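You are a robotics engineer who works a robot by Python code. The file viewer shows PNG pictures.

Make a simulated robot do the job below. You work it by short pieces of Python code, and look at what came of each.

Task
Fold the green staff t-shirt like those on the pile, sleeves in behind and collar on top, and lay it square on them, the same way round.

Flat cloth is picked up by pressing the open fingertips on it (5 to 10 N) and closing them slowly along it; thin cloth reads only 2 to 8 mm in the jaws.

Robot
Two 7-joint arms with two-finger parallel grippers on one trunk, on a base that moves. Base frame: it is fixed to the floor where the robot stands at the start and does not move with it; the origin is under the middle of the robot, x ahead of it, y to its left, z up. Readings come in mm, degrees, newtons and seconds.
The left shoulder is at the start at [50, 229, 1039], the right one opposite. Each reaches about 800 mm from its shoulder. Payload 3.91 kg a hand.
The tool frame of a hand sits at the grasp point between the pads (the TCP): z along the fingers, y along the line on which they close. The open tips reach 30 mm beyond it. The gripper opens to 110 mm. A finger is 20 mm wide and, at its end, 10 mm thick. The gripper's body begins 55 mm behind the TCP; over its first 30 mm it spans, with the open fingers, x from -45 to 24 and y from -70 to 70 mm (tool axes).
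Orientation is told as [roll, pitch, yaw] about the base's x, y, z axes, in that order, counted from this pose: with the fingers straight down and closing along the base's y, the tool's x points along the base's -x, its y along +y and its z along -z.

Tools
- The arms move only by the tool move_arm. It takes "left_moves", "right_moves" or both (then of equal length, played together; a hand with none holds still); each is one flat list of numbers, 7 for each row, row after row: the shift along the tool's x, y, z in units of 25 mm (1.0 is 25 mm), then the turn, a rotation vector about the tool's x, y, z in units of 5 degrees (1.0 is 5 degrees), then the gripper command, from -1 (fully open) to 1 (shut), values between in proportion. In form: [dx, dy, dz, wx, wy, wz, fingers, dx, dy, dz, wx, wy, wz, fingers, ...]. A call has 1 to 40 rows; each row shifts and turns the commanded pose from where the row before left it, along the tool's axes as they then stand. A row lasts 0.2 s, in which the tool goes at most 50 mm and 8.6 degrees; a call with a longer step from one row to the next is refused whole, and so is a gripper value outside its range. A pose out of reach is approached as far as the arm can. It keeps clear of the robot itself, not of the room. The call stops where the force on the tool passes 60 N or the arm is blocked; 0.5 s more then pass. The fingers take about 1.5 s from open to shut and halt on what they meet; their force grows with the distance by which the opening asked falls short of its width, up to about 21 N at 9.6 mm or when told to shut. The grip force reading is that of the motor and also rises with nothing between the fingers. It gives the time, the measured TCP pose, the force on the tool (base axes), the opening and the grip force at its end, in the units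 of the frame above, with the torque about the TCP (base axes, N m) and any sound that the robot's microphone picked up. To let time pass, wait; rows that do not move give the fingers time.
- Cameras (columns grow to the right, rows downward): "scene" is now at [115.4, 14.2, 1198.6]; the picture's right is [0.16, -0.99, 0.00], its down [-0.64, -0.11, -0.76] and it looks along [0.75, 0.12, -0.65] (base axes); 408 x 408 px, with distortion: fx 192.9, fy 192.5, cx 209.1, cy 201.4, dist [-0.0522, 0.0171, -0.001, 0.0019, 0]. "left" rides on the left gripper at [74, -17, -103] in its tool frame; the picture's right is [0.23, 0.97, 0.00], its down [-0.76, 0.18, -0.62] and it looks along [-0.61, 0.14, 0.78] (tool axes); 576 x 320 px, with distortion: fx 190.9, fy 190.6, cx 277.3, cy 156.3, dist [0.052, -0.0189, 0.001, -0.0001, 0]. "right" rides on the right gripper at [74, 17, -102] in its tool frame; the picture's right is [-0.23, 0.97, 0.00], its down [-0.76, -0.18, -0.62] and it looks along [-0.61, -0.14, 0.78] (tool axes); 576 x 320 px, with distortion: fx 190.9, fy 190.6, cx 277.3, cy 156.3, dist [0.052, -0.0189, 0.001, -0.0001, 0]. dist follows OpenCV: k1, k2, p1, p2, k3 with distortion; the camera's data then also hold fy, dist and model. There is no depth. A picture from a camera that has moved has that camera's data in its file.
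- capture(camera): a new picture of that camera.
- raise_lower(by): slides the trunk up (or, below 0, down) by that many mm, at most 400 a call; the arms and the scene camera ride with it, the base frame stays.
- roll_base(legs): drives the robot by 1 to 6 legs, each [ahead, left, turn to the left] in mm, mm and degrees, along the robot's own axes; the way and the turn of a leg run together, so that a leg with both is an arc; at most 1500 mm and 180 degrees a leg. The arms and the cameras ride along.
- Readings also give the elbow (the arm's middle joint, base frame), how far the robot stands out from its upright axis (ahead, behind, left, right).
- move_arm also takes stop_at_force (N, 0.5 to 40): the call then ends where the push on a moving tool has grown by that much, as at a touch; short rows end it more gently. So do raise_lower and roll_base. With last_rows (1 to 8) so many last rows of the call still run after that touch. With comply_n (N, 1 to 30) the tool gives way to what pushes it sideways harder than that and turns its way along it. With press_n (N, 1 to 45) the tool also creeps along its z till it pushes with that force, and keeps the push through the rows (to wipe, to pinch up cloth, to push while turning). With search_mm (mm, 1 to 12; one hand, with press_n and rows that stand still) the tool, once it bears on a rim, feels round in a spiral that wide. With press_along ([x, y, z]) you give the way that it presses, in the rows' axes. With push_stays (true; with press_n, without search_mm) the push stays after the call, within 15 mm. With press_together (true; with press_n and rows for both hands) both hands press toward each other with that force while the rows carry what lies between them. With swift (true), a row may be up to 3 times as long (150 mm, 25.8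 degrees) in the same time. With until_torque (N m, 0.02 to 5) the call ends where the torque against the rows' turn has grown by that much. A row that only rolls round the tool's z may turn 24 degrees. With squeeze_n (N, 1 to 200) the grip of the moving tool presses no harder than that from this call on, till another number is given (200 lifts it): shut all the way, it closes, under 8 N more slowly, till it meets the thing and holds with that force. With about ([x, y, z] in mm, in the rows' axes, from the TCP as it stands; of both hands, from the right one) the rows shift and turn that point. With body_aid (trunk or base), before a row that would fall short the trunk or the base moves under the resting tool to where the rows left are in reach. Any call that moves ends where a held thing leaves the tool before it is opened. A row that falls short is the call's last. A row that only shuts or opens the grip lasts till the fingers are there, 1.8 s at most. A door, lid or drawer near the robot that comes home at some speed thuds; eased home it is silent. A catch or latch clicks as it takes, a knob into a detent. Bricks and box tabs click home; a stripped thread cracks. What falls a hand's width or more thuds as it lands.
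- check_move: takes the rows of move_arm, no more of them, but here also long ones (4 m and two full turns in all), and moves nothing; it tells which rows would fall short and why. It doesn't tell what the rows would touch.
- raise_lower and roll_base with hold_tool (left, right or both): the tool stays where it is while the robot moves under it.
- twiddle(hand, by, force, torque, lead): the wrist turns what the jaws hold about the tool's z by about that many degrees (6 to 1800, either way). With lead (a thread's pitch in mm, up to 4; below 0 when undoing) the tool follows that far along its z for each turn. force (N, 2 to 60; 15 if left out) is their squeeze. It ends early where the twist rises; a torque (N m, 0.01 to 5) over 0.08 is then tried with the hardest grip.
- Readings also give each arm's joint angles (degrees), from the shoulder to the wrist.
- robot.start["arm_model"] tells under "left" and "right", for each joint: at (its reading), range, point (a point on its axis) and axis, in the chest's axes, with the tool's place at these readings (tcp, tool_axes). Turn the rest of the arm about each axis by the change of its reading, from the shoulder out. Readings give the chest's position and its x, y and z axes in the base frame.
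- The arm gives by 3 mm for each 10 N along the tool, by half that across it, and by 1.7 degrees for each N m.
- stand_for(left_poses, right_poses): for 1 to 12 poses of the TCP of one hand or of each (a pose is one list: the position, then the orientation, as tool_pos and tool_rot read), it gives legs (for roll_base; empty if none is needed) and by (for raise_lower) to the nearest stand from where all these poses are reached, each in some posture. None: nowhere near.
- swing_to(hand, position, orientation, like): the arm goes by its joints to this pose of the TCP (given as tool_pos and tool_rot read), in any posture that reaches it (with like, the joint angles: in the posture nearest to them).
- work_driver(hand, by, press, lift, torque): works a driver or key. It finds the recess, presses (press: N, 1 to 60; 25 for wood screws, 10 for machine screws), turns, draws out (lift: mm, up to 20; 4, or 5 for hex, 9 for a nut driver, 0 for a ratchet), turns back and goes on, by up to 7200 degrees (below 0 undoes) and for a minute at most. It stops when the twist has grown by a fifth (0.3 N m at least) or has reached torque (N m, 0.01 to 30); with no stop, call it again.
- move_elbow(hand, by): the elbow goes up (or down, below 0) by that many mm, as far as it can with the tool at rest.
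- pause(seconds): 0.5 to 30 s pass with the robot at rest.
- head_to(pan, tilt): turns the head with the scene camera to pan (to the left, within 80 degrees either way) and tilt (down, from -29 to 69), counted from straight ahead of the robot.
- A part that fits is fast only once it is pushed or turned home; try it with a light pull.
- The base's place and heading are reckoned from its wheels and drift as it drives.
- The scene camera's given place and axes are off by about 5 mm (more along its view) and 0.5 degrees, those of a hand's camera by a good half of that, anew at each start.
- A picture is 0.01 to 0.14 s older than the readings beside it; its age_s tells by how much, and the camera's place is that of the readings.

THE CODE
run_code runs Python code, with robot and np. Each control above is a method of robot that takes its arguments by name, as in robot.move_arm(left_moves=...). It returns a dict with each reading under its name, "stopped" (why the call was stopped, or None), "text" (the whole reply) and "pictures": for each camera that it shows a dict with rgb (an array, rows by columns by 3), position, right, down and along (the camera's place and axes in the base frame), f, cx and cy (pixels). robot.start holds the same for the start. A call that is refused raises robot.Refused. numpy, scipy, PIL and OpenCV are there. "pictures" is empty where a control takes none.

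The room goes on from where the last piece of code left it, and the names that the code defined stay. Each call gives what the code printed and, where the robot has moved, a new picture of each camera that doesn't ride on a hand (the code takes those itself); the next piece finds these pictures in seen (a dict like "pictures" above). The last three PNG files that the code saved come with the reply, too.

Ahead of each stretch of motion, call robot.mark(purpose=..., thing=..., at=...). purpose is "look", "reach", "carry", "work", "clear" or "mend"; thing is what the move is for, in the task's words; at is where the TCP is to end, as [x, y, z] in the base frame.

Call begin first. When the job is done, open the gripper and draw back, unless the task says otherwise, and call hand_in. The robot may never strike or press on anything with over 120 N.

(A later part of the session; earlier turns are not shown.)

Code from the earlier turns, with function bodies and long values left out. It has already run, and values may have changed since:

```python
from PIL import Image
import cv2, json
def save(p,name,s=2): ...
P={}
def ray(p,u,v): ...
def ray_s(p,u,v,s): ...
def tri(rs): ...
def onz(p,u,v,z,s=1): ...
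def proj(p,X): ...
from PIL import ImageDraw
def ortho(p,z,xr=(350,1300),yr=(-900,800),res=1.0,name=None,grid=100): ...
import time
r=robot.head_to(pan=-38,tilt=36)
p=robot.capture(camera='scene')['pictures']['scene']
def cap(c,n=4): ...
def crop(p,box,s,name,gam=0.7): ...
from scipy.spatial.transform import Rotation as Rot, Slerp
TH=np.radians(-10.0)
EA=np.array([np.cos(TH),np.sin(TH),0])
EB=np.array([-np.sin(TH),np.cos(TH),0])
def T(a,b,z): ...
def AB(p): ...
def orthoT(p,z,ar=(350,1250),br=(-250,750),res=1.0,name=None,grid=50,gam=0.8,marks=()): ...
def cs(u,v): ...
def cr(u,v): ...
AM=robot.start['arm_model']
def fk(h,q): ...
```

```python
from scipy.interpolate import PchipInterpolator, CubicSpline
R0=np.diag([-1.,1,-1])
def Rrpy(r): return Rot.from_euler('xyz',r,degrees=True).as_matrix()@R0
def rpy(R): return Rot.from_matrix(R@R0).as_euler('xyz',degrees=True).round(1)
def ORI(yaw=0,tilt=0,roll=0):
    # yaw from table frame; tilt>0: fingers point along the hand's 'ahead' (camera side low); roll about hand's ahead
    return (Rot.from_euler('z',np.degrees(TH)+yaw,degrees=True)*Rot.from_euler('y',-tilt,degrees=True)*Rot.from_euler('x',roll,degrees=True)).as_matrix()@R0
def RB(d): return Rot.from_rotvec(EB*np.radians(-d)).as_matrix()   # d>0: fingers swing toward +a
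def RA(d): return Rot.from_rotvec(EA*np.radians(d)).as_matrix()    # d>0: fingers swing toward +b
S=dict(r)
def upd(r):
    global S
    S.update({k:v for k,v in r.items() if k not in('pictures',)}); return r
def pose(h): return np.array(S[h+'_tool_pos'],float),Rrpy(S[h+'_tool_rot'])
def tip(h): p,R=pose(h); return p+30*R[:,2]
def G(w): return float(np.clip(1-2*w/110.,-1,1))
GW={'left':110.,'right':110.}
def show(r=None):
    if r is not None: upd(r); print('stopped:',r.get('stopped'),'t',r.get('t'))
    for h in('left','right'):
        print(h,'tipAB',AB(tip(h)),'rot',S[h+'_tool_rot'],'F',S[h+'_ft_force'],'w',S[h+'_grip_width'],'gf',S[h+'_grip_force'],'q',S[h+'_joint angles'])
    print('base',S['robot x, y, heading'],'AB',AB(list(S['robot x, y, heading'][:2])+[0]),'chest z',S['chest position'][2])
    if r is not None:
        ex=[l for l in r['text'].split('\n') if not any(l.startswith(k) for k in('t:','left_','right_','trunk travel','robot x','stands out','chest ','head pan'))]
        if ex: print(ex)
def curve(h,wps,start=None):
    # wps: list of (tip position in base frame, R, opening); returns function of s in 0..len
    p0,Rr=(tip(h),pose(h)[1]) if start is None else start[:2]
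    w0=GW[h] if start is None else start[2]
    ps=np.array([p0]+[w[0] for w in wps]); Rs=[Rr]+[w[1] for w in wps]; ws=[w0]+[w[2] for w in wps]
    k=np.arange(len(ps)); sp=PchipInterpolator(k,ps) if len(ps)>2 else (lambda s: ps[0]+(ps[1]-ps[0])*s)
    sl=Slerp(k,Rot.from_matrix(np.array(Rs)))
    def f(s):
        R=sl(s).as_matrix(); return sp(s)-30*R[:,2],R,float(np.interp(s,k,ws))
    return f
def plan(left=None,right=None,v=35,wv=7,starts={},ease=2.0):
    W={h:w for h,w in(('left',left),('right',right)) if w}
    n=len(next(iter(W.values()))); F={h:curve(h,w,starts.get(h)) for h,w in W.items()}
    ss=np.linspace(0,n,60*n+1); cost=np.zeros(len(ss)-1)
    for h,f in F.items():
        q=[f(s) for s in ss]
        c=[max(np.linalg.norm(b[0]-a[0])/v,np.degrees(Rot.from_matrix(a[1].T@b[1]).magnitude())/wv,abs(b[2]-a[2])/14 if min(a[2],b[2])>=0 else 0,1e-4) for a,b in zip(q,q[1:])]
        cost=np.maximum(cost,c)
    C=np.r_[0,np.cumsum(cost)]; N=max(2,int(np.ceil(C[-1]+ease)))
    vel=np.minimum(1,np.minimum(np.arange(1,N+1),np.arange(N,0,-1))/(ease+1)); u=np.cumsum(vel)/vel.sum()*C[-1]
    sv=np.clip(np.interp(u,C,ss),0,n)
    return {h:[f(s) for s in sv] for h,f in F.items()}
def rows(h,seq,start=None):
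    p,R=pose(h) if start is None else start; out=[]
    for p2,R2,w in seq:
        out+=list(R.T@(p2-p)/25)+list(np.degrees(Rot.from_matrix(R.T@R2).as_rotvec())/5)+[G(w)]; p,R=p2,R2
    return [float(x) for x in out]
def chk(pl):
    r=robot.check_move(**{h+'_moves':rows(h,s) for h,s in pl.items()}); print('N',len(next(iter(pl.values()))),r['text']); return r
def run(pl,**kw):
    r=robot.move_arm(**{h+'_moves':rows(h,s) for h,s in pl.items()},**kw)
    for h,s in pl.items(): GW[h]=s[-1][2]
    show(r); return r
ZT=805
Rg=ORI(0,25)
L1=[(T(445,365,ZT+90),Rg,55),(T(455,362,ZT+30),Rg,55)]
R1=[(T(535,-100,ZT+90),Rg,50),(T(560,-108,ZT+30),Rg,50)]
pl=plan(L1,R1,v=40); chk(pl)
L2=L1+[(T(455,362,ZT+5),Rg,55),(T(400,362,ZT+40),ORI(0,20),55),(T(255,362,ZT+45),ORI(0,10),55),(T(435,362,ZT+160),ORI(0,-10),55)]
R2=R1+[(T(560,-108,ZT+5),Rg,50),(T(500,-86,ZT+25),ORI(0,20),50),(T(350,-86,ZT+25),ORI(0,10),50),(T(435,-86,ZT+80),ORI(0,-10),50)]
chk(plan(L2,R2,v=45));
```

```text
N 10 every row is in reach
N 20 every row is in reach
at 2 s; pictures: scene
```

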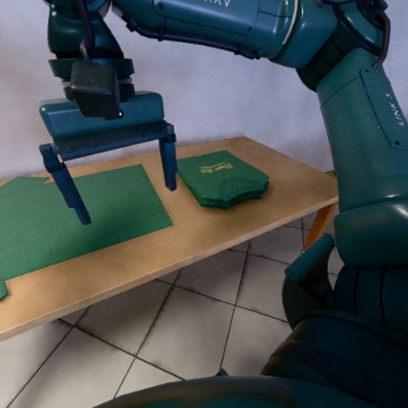

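```python
robot.mark(purpose='reach',thing='near sleeve and hem corner of the green t-shirt',at=[float(x) for x in pl['left'][-1][0]])
upd(robot.head_to(pan=0,tilt=42))
run(pl)
for c in('scene','left','right'): P[c+'1']=cap(c)
save(P['scene1'],'s.png',3); save(P['left1'],'l.png',2); save(P['right1'],'r.png',2)
```

```text
stopped: None t 5.3
left tipAB [455.  362.  833.9] rot [0.0, -24.7, -9.8] F [0.0, 0.3, -0.1] w 55.5 gf 0.0 q [116.3, 60.6, -123.5, 111.7, 80.9, -57.0, 43.6]
right tipAB [ 560.7 -108.4  834.9] rot [0.0, -24.9, -9.8] F [0.6, 0.5, 0.0] w 50.4 gf 0.1 q [110.2, 43.0, -116.6, 107.3, -104.6, 66.9, -102.2]
base [-1.1, -2.5, -0.1] AB [-0.6 -2.7  0. ] chest z 1039.1
["left joints allow a turn about the tool's z of: [210.0, -130.0]", "right joints allow a turn about the tool's z of: [280.0, -70.0]"]
at 5 s; pictures: scene, s.png, l.png, r.png
```

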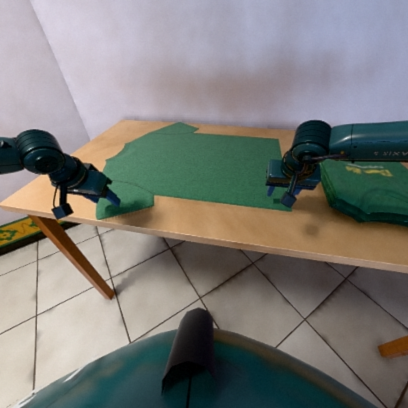

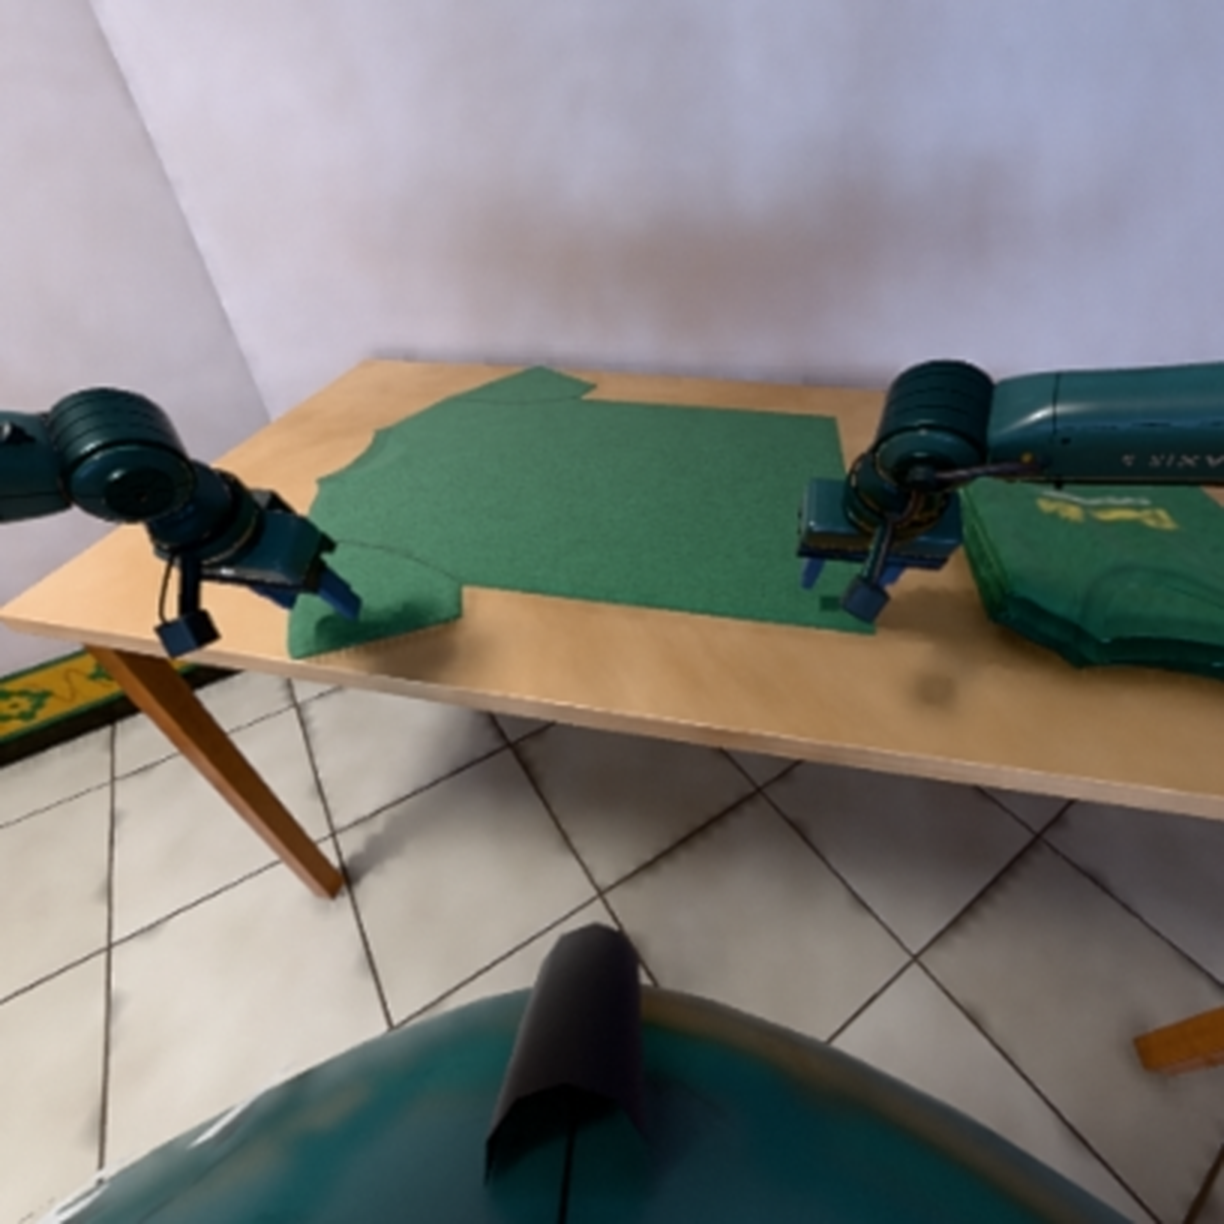

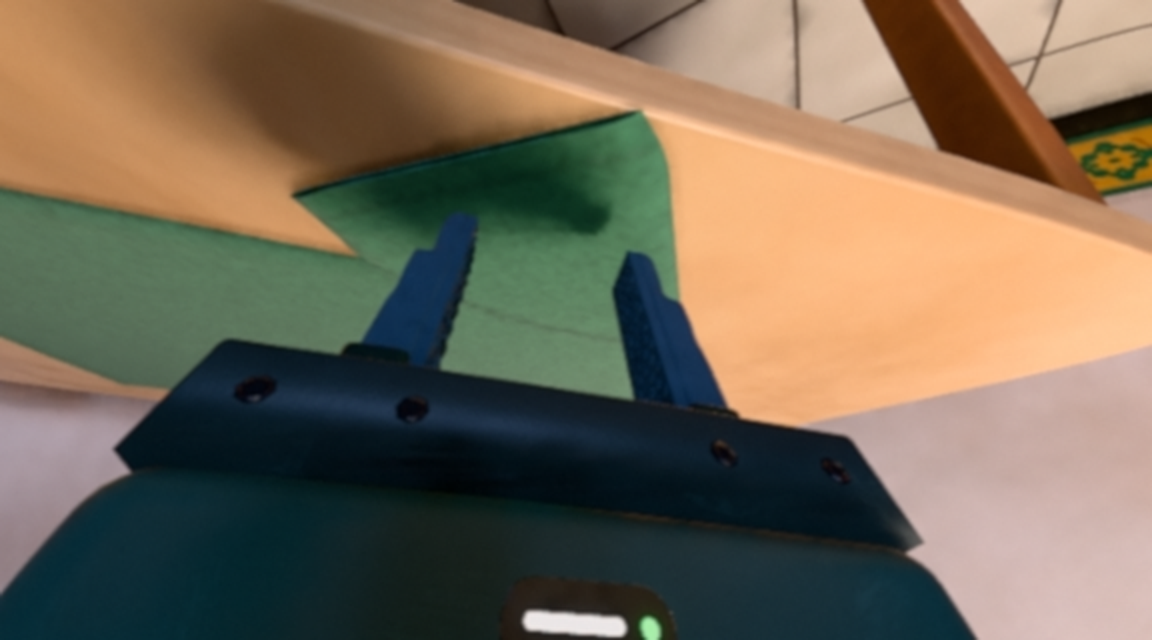

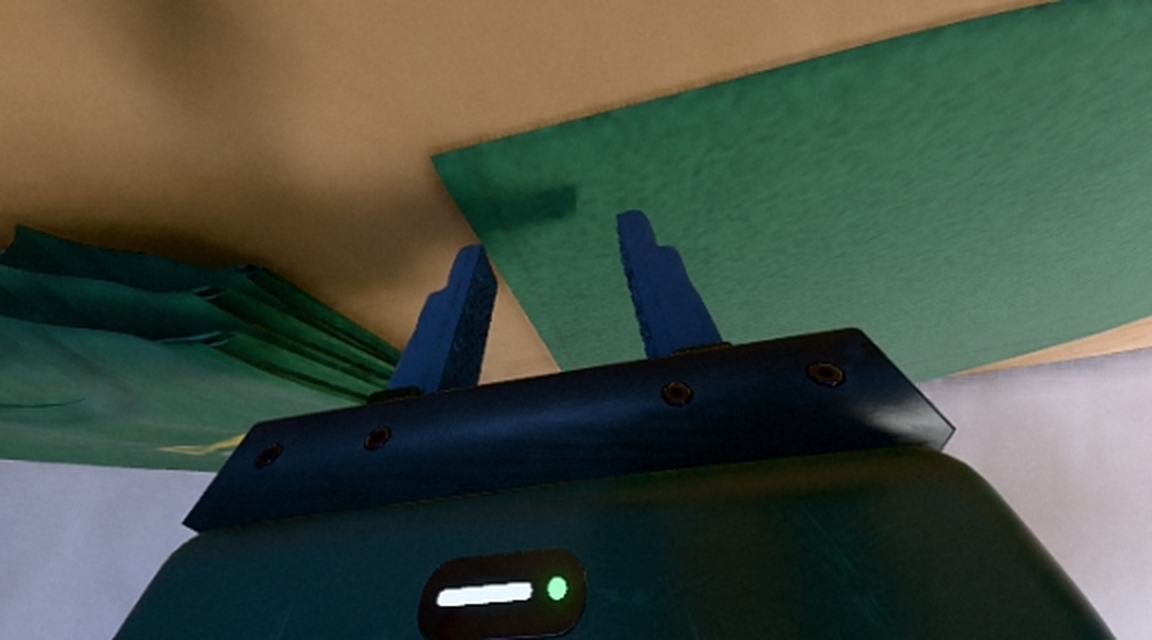

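```python
for n,a,b in [('tip',('left',657,148),('left1',640,111)),('sl',('left',501,171),('left1',295,195)),('pit',('left',503,215),('left1',357,256)),('hem',('right',482,294),('right1',431,156))]:
    x,e=tri([ray_s(P[a[0]],a[1],a[2],2),ray_s(P[b[0]],b[1],b[2],2)]); print(n,AB(x),e)
x,e=tri([cr(765,105),ray_s(P['right1'],16,226,2)]);print('pile neckL bot',AB(x),e)
x,e=tri([cs(612,752),ray_s(P['right1'],16,226,2)]);print('pile neckL bot',AB(x),e)
x,e=tri([cs(365,630),ray_s(P['right1'],228,338,2)]);print('pile shL top',AB(x),e)
x,e=tri([cs(368,712),ray_s(P['right1'],262,266,2)]);print('pile shL bot',AB(x),e)
A=orthoT(P['left1'],808,ar=(380,640),br=(200,500),res=0.5,marks=[(455,362+32),(455,362-32)])
B=orthoT(P['right1'],808,ar=(460,720),br=(-300,0),res=0.5,marks=[(560,-108+30),(560,-108-30)])
I=Image.new('RGB',(1200,520)); I.paste(A,(0,0)); I.paste(B,(600,0)); I.save('o1.png')
crop(P['right1'],(0,100,220,245),6,'c1.png',0.6)
```

```text
tip [416.4 381.5 794. ] [0.8, 0.8]
sl [495.8 243.  803.1] [1.6, 1.6]
pit [540.9 259.6 802.9] [1.5, 1.5]
hem [ 528.7 -144.8  804.7] [0.2, 0.2]
pile neckL bot [ 520.6 -326.4  795.2] [0.6, 0.6]
pile neckL bot [ 521.5 -319.9  803.7] [5.2, 5.2]
pile shL top [ 567.1 -254.2  846.8] [5.4, 5.4]
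pile shL bot [ 573.6 -256.6  806.3] [6.7, 6.7]
at 5 s; pictures: o1.png, c1.png
```

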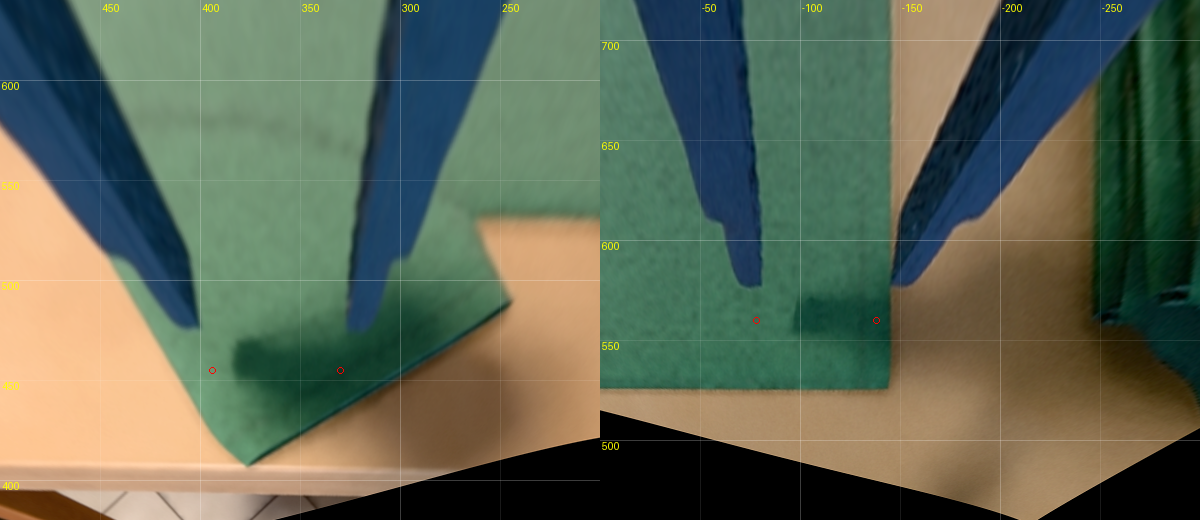

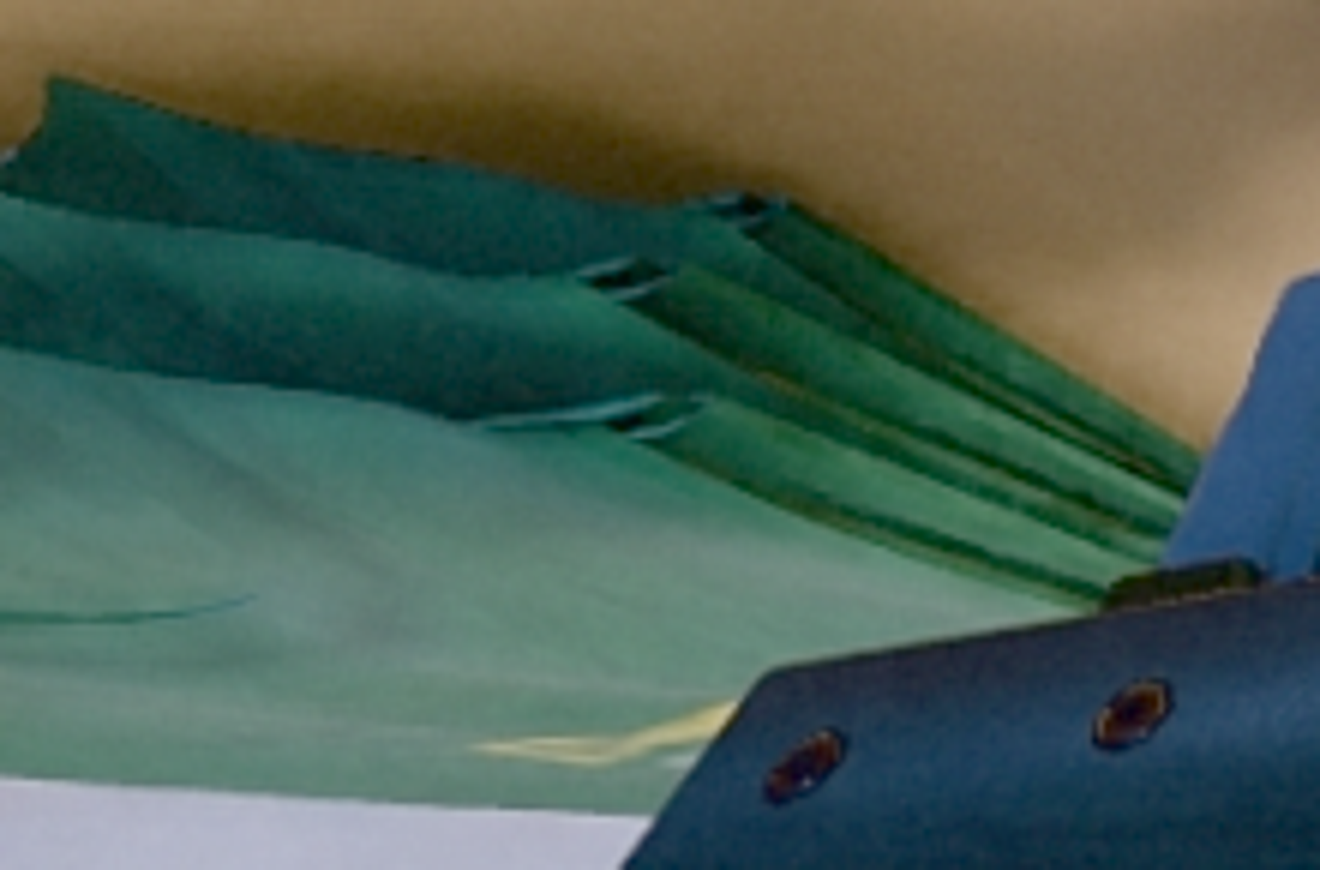

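```python
def seq_lin(h,tgt_tip,R,w,n):
    f=curve(h,[(tgt_tip,R,w)]); return [f(s) for s in np.linspace(0,1,n+1)[1:]]
def down_in_tool(R): return [float(x) for x in R.T@np.array([0,0,-1.])]
pl={'left':seq_lin('left',T(456,365,820),Rg,55,3),'right':seq_lin('right',T(553,-104,820),Rg,50,3)}
for h in pl: pl[h]+=[pl[h][-1]]*9
robot.mark(purpose='reach',thing='near sleeve and hem corner of the green t-shirt',at=[float(x) for x in T(456,365,806)-30*Rg[:,2]])
run(pl,press_n=7,press_along=down_in_tool(Rg))
save(cap('left',1),'l.png',2); save(cap('right',1),'r.png',2)
```

```text
stopped: None t 7.9
left tipAB [455.7 364.6 804.9] rot [-0.2, -25.7, -10.3] F [-1.1, 1.6, 6.9] w 55.2 gf 0.0 q [112.1, 60.9, -124.3, 111.2, 76.4, -52.7, 44.7]
right tipAB [ 552.2 -103.4  800.6] rot [-0.1, -25.2, -10.3] F [-0.3, -0.5, 7.2] w 50.4 gf 0.1 q [106.2, 41.8, -117.9, 108.3, -110.0, 65.0, -97.0]
base [-1.1, -2.5, -0.1] AB [-0.6 -2.7  0. ] chest z 1039.2
["left joints allow a turn about the tool's z of: [220.0, -130.0]", "right joints allow a turn about the tool's z of: [280.0, -80.0]"]
at 8 s; pictures: scene, l.png, r.png
```

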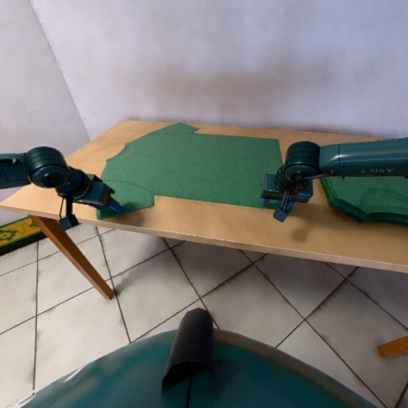

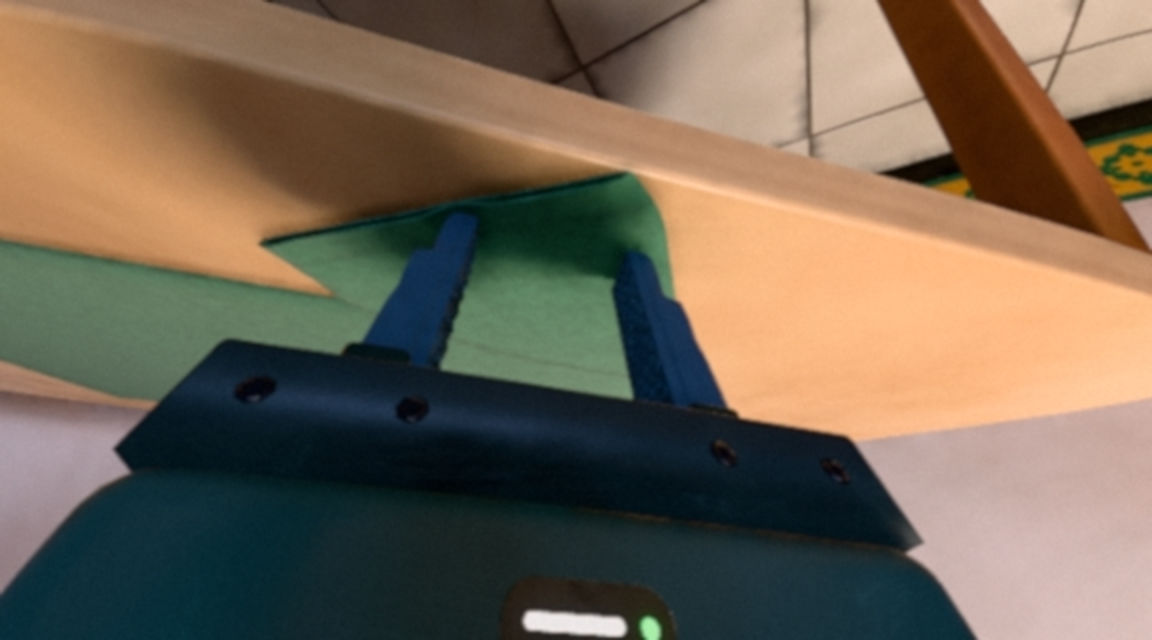

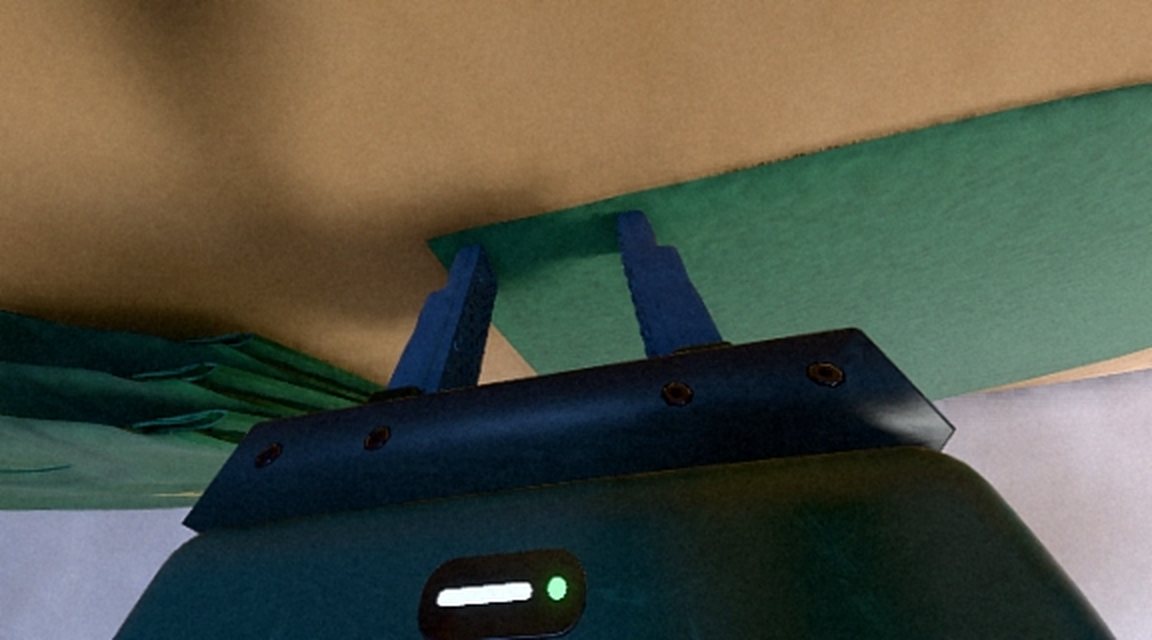

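```python
ZT=800
def close_seq(h,shift,n=10,hold=3):
    p,R=pose(h); w0=GW[h]
    s=[(p+shift*k/n,R,w0*(1-k/n)) for k in range(1,n+1)]
    return s+[s[-1]]*hold
pl={'left':close_seq('left',0*EB),'right':close_seq('right',20*EB)}
robot.mark(purpose='work',thing='pinch near sleeve and hem corner of the green t-shirt',at=[float(x) for x in pl['left'][-1][0]])
run(pl,press_n=7,press_along=down_in_tool(Rg))
save(cap('left',1),'l.png',2); save(cap('right',1),'r.png',2)
```

```text
stopped: None t 10.8
left tipAB [456.6 364.  804.9] rot [0.1, -25.8, -10.2] F [0.8, -0.7, 6.4] w 6.9 gf 3.0 q [111.9, 60.7, -124.1, 111.4, 75.7, -52.9, 45.5]
right tipAB [552.5 -84.1 800.7] rot [-0.3, -25.4, -10.3] F [-1.2, -1.1, 7.9] w 6.6 gf 2.4 q [105.5, 38.4, -117.0, 106.9, -109.9, 65.9, -95.0]
base [-1.1, -2.5, -0.1] AB [-0.6 -2.7  0. ] chest z 1039.2
["left joints allow a turn about the tool's z of: [220.0, -130.0]", "right joints allow a turn about the tool's z of: [280.0, -80.0]"]
at 11 s; pictures: scene, l.png, r.png
```

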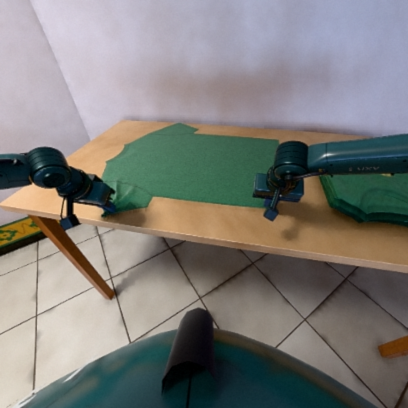

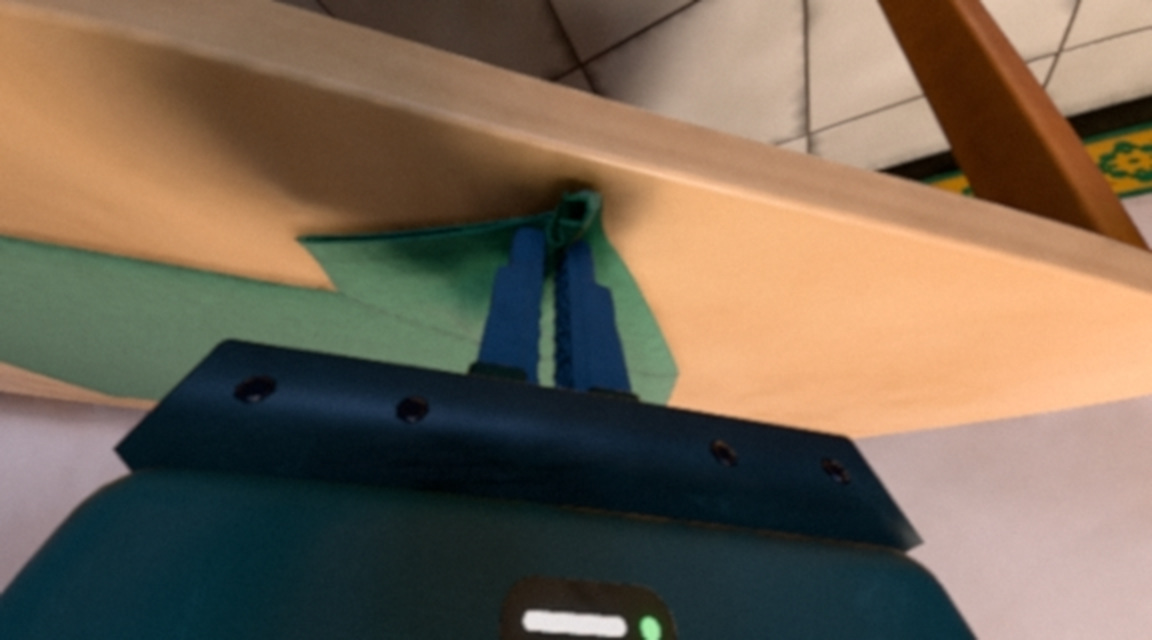

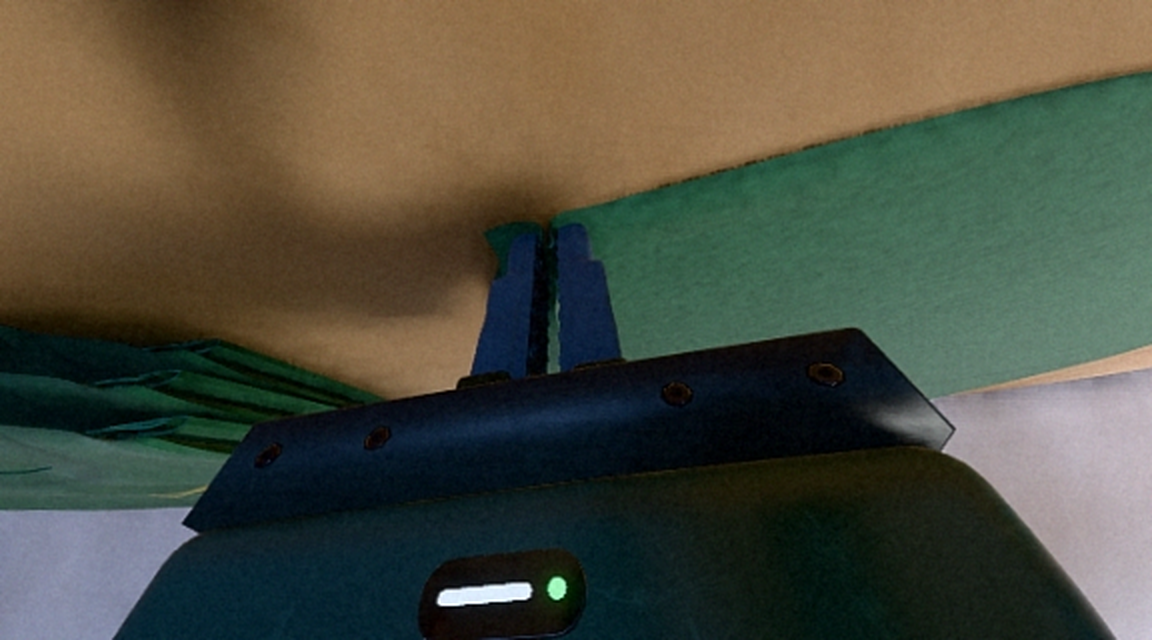

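```python
pl=plan([(T(440,364,ZT+25),ORI(0,23),0),(T(370,364,ZT+35),ORI(0,19),0)],[(T(538,-84,ZT+18),ORI(0,23),0),(T(467,-84,ZT+24),ORI(0,19),0)],v=16)
robot.mark(purpose='work',thing='draw the green t-shirt nearer by its near sleeve and hem',at=[float(x) for x in pl['left'][-1][0]])
run(pl)
def look(z=802,ar=(300,1200),br=(-300,700),hands=True,marks=()):
    global PS,PL,PR
    PS=cap('scene'); orthoT(PS,z,ar=ar,br=br,name='o.png',marks=marks)
    PL=cap('left',2);PR=cap('right',2)
    if hands:
        I=Image.fromarray(np.vstack([PL['rgb'],PR['rgb']])); I=Image.fromarray((255*(np.asarray(I)/255.)**0.8).astype(np.uint8)); I.resize((1152,1280),Image.BICUBIC).save('h.png')
    crop(PS,(0,40,408,330),3,'s.png',0.8)
look()
```

```text
stopped: None t 13.1
left tipAB [370.1 365.3 831.4] rot [0.0, -18.7, -10.2] F [0.8, -0.6, -0.2] w 6.6 gf 3.5 q [118.7, 72.9, -122.1, 124.8, 81.5, -67.4, 42.5]
right tipAB [467.7 -83.8 821.1] rot [0.2, -18.6, -9.8] F [0.3, 0.4, -0.1] w 4.2 gf 21.1 q [109.2, 42.6, -113.9, 120.9, -102.4, 72.7, -90.2]
base [-1.1, -2.5, -0.1] AB [-0.6 -2.7  0. ] chest z 1039.2
["left joints allow a turn about the tool's z of: [210.0, -130.0]", "right joints allow a turn about the tool's z of: [270.0, -80.0]"]
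at 13 s; pictures: scene, o.png, h.png, s.png
```

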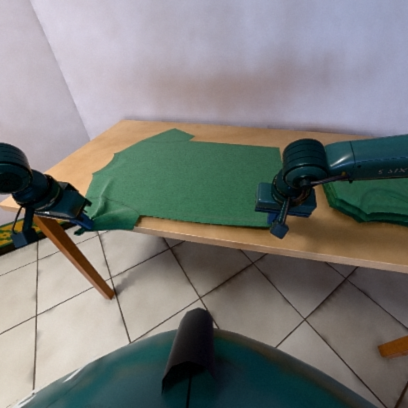

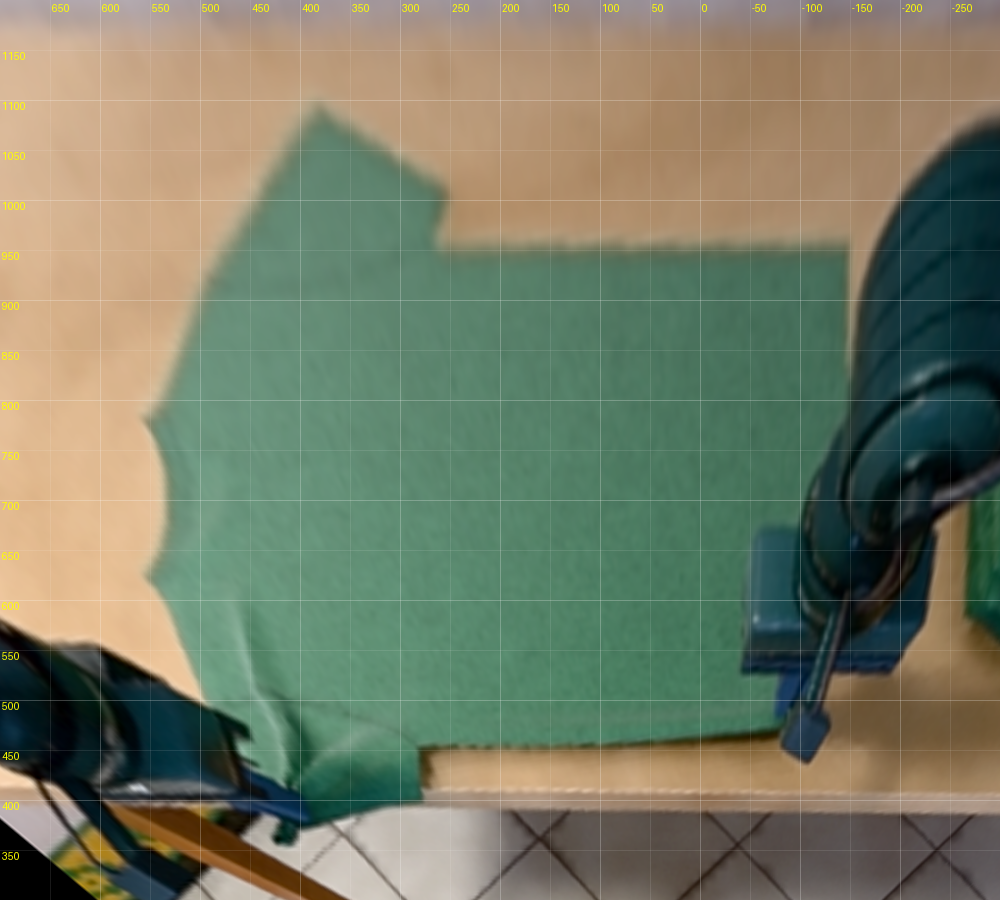

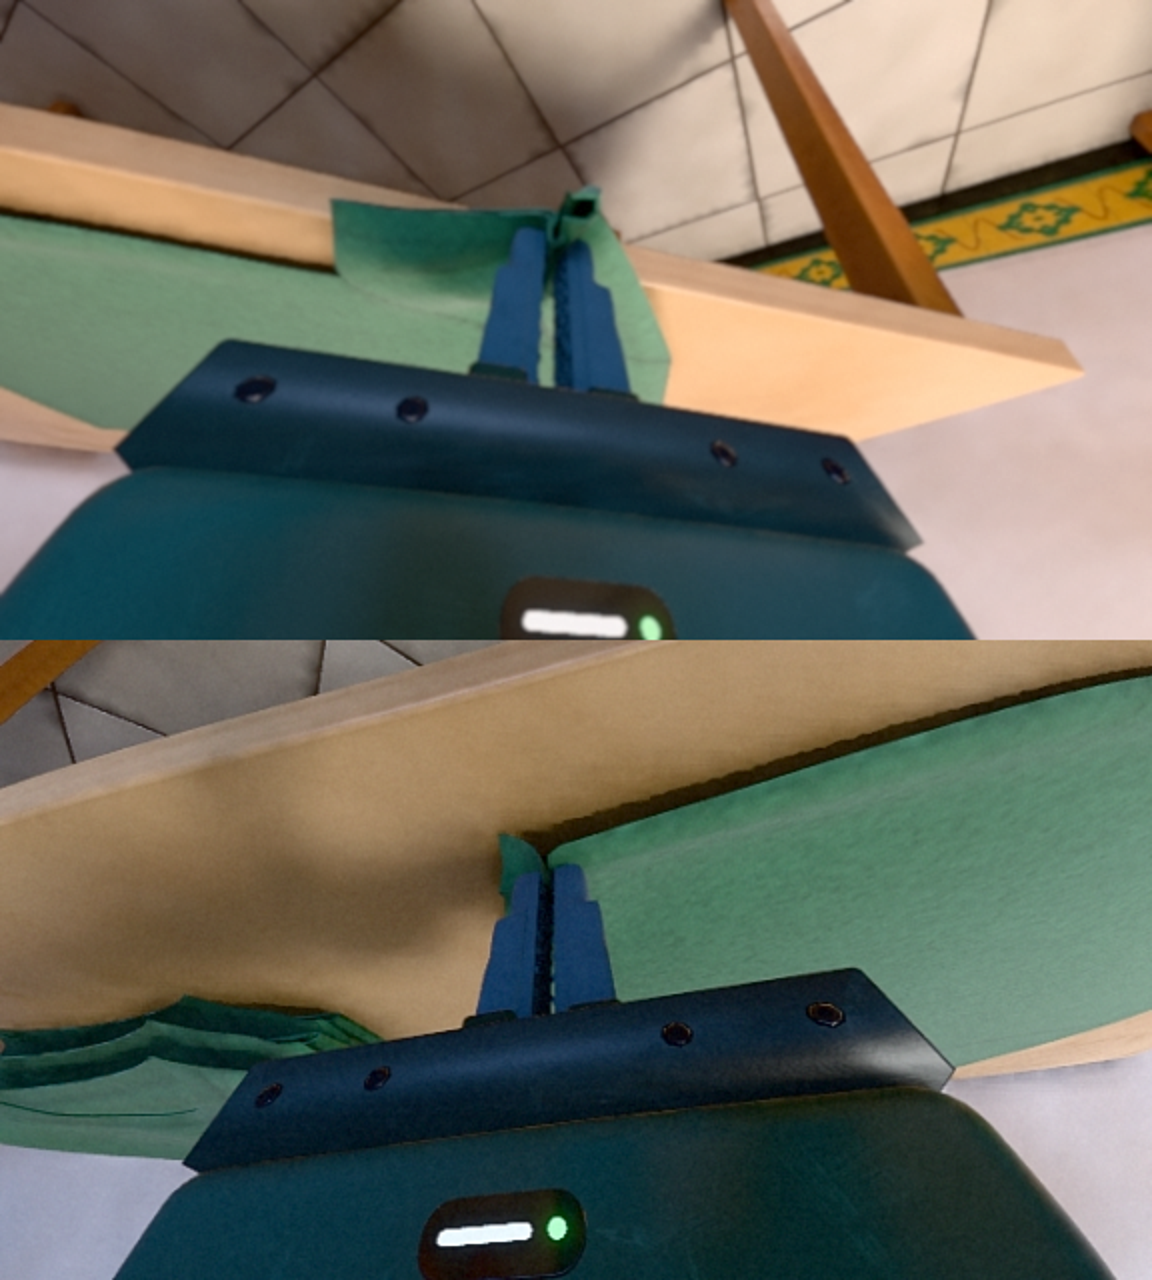

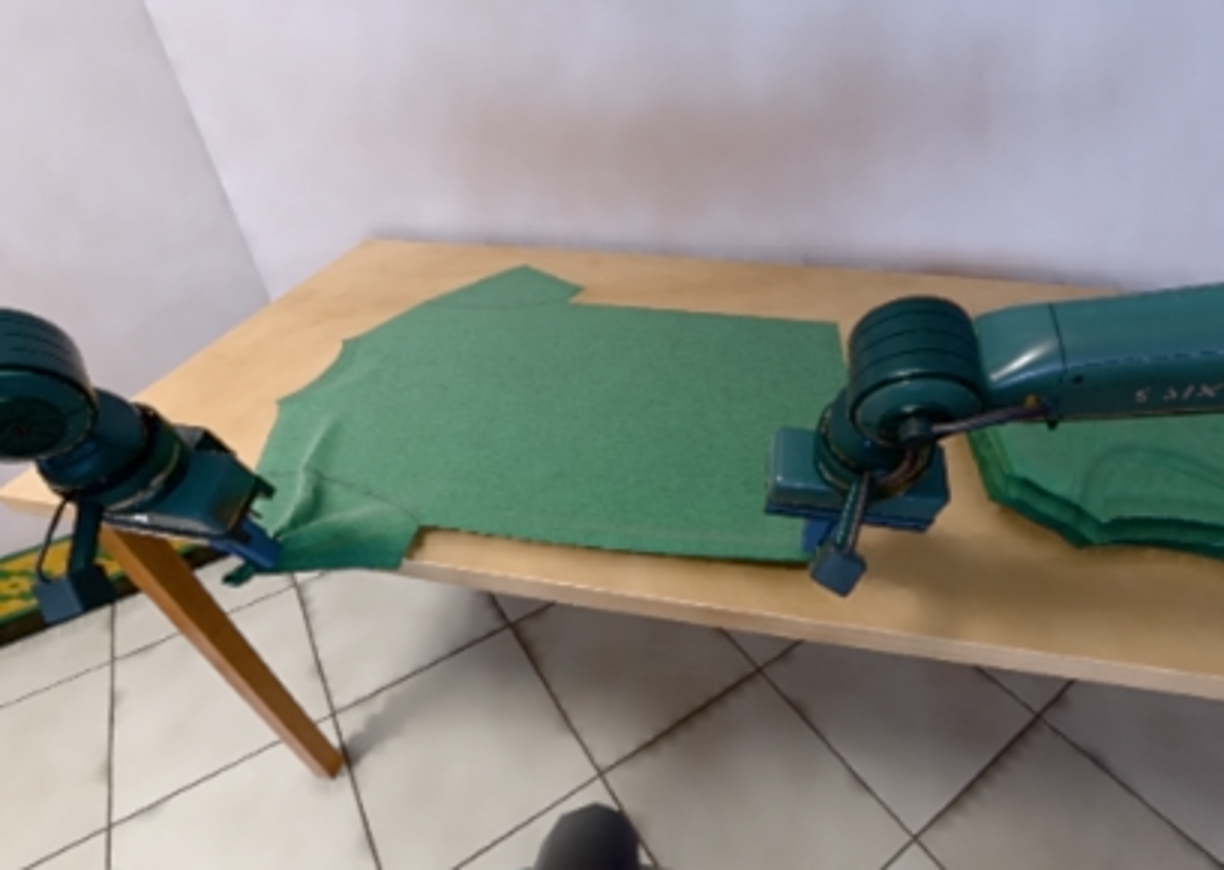

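```python
pl=plan([(T(250,364,ZT+42),ORI(0,10),0)],[(T(346,-84,ZT+28),ORI(0,10),0)],v=20)
chk(pl)
robot.mark(purpose='work',thing='draw the green t-shirt nearer by its near sleeve and hem',at=[float(x) for x in pl['left'][-1][0]])
run(pl)
look(ar=(200,1100))
```

```text
N 8 every row is in reach
stopped: None t 15.3
left tipAB [249.4 364.  841.9] rot [-0.2, -9.7, -9.8] F [0.4, -0.9, -0.5] w 6.6 gf 3.1 q [121.3, 90.9, -116.3, 141.0, 87.4, -86.0, 40.5]
right tipAB [345.3 -84.2 827.2] rot [0.2, -10.1, -10.0] F [0.5, 0.5, -0.4] w 4.2 gf 21.2 q [111.5, 43.1, -110.9, 138.3, -94.0, 76.7, -75.9]
base [-1.1, -2.5, -0.1] AB [-0.6 -2.7  0. ] chest z 1040.2
["left joints allow a turn about the tool's z of: [210.0, -130.0]", "right joints allow a turn about the tool's z of: [250.0, -90.0]"]
at 16 s; pictures: scene, o.png, h.png, s.png
```

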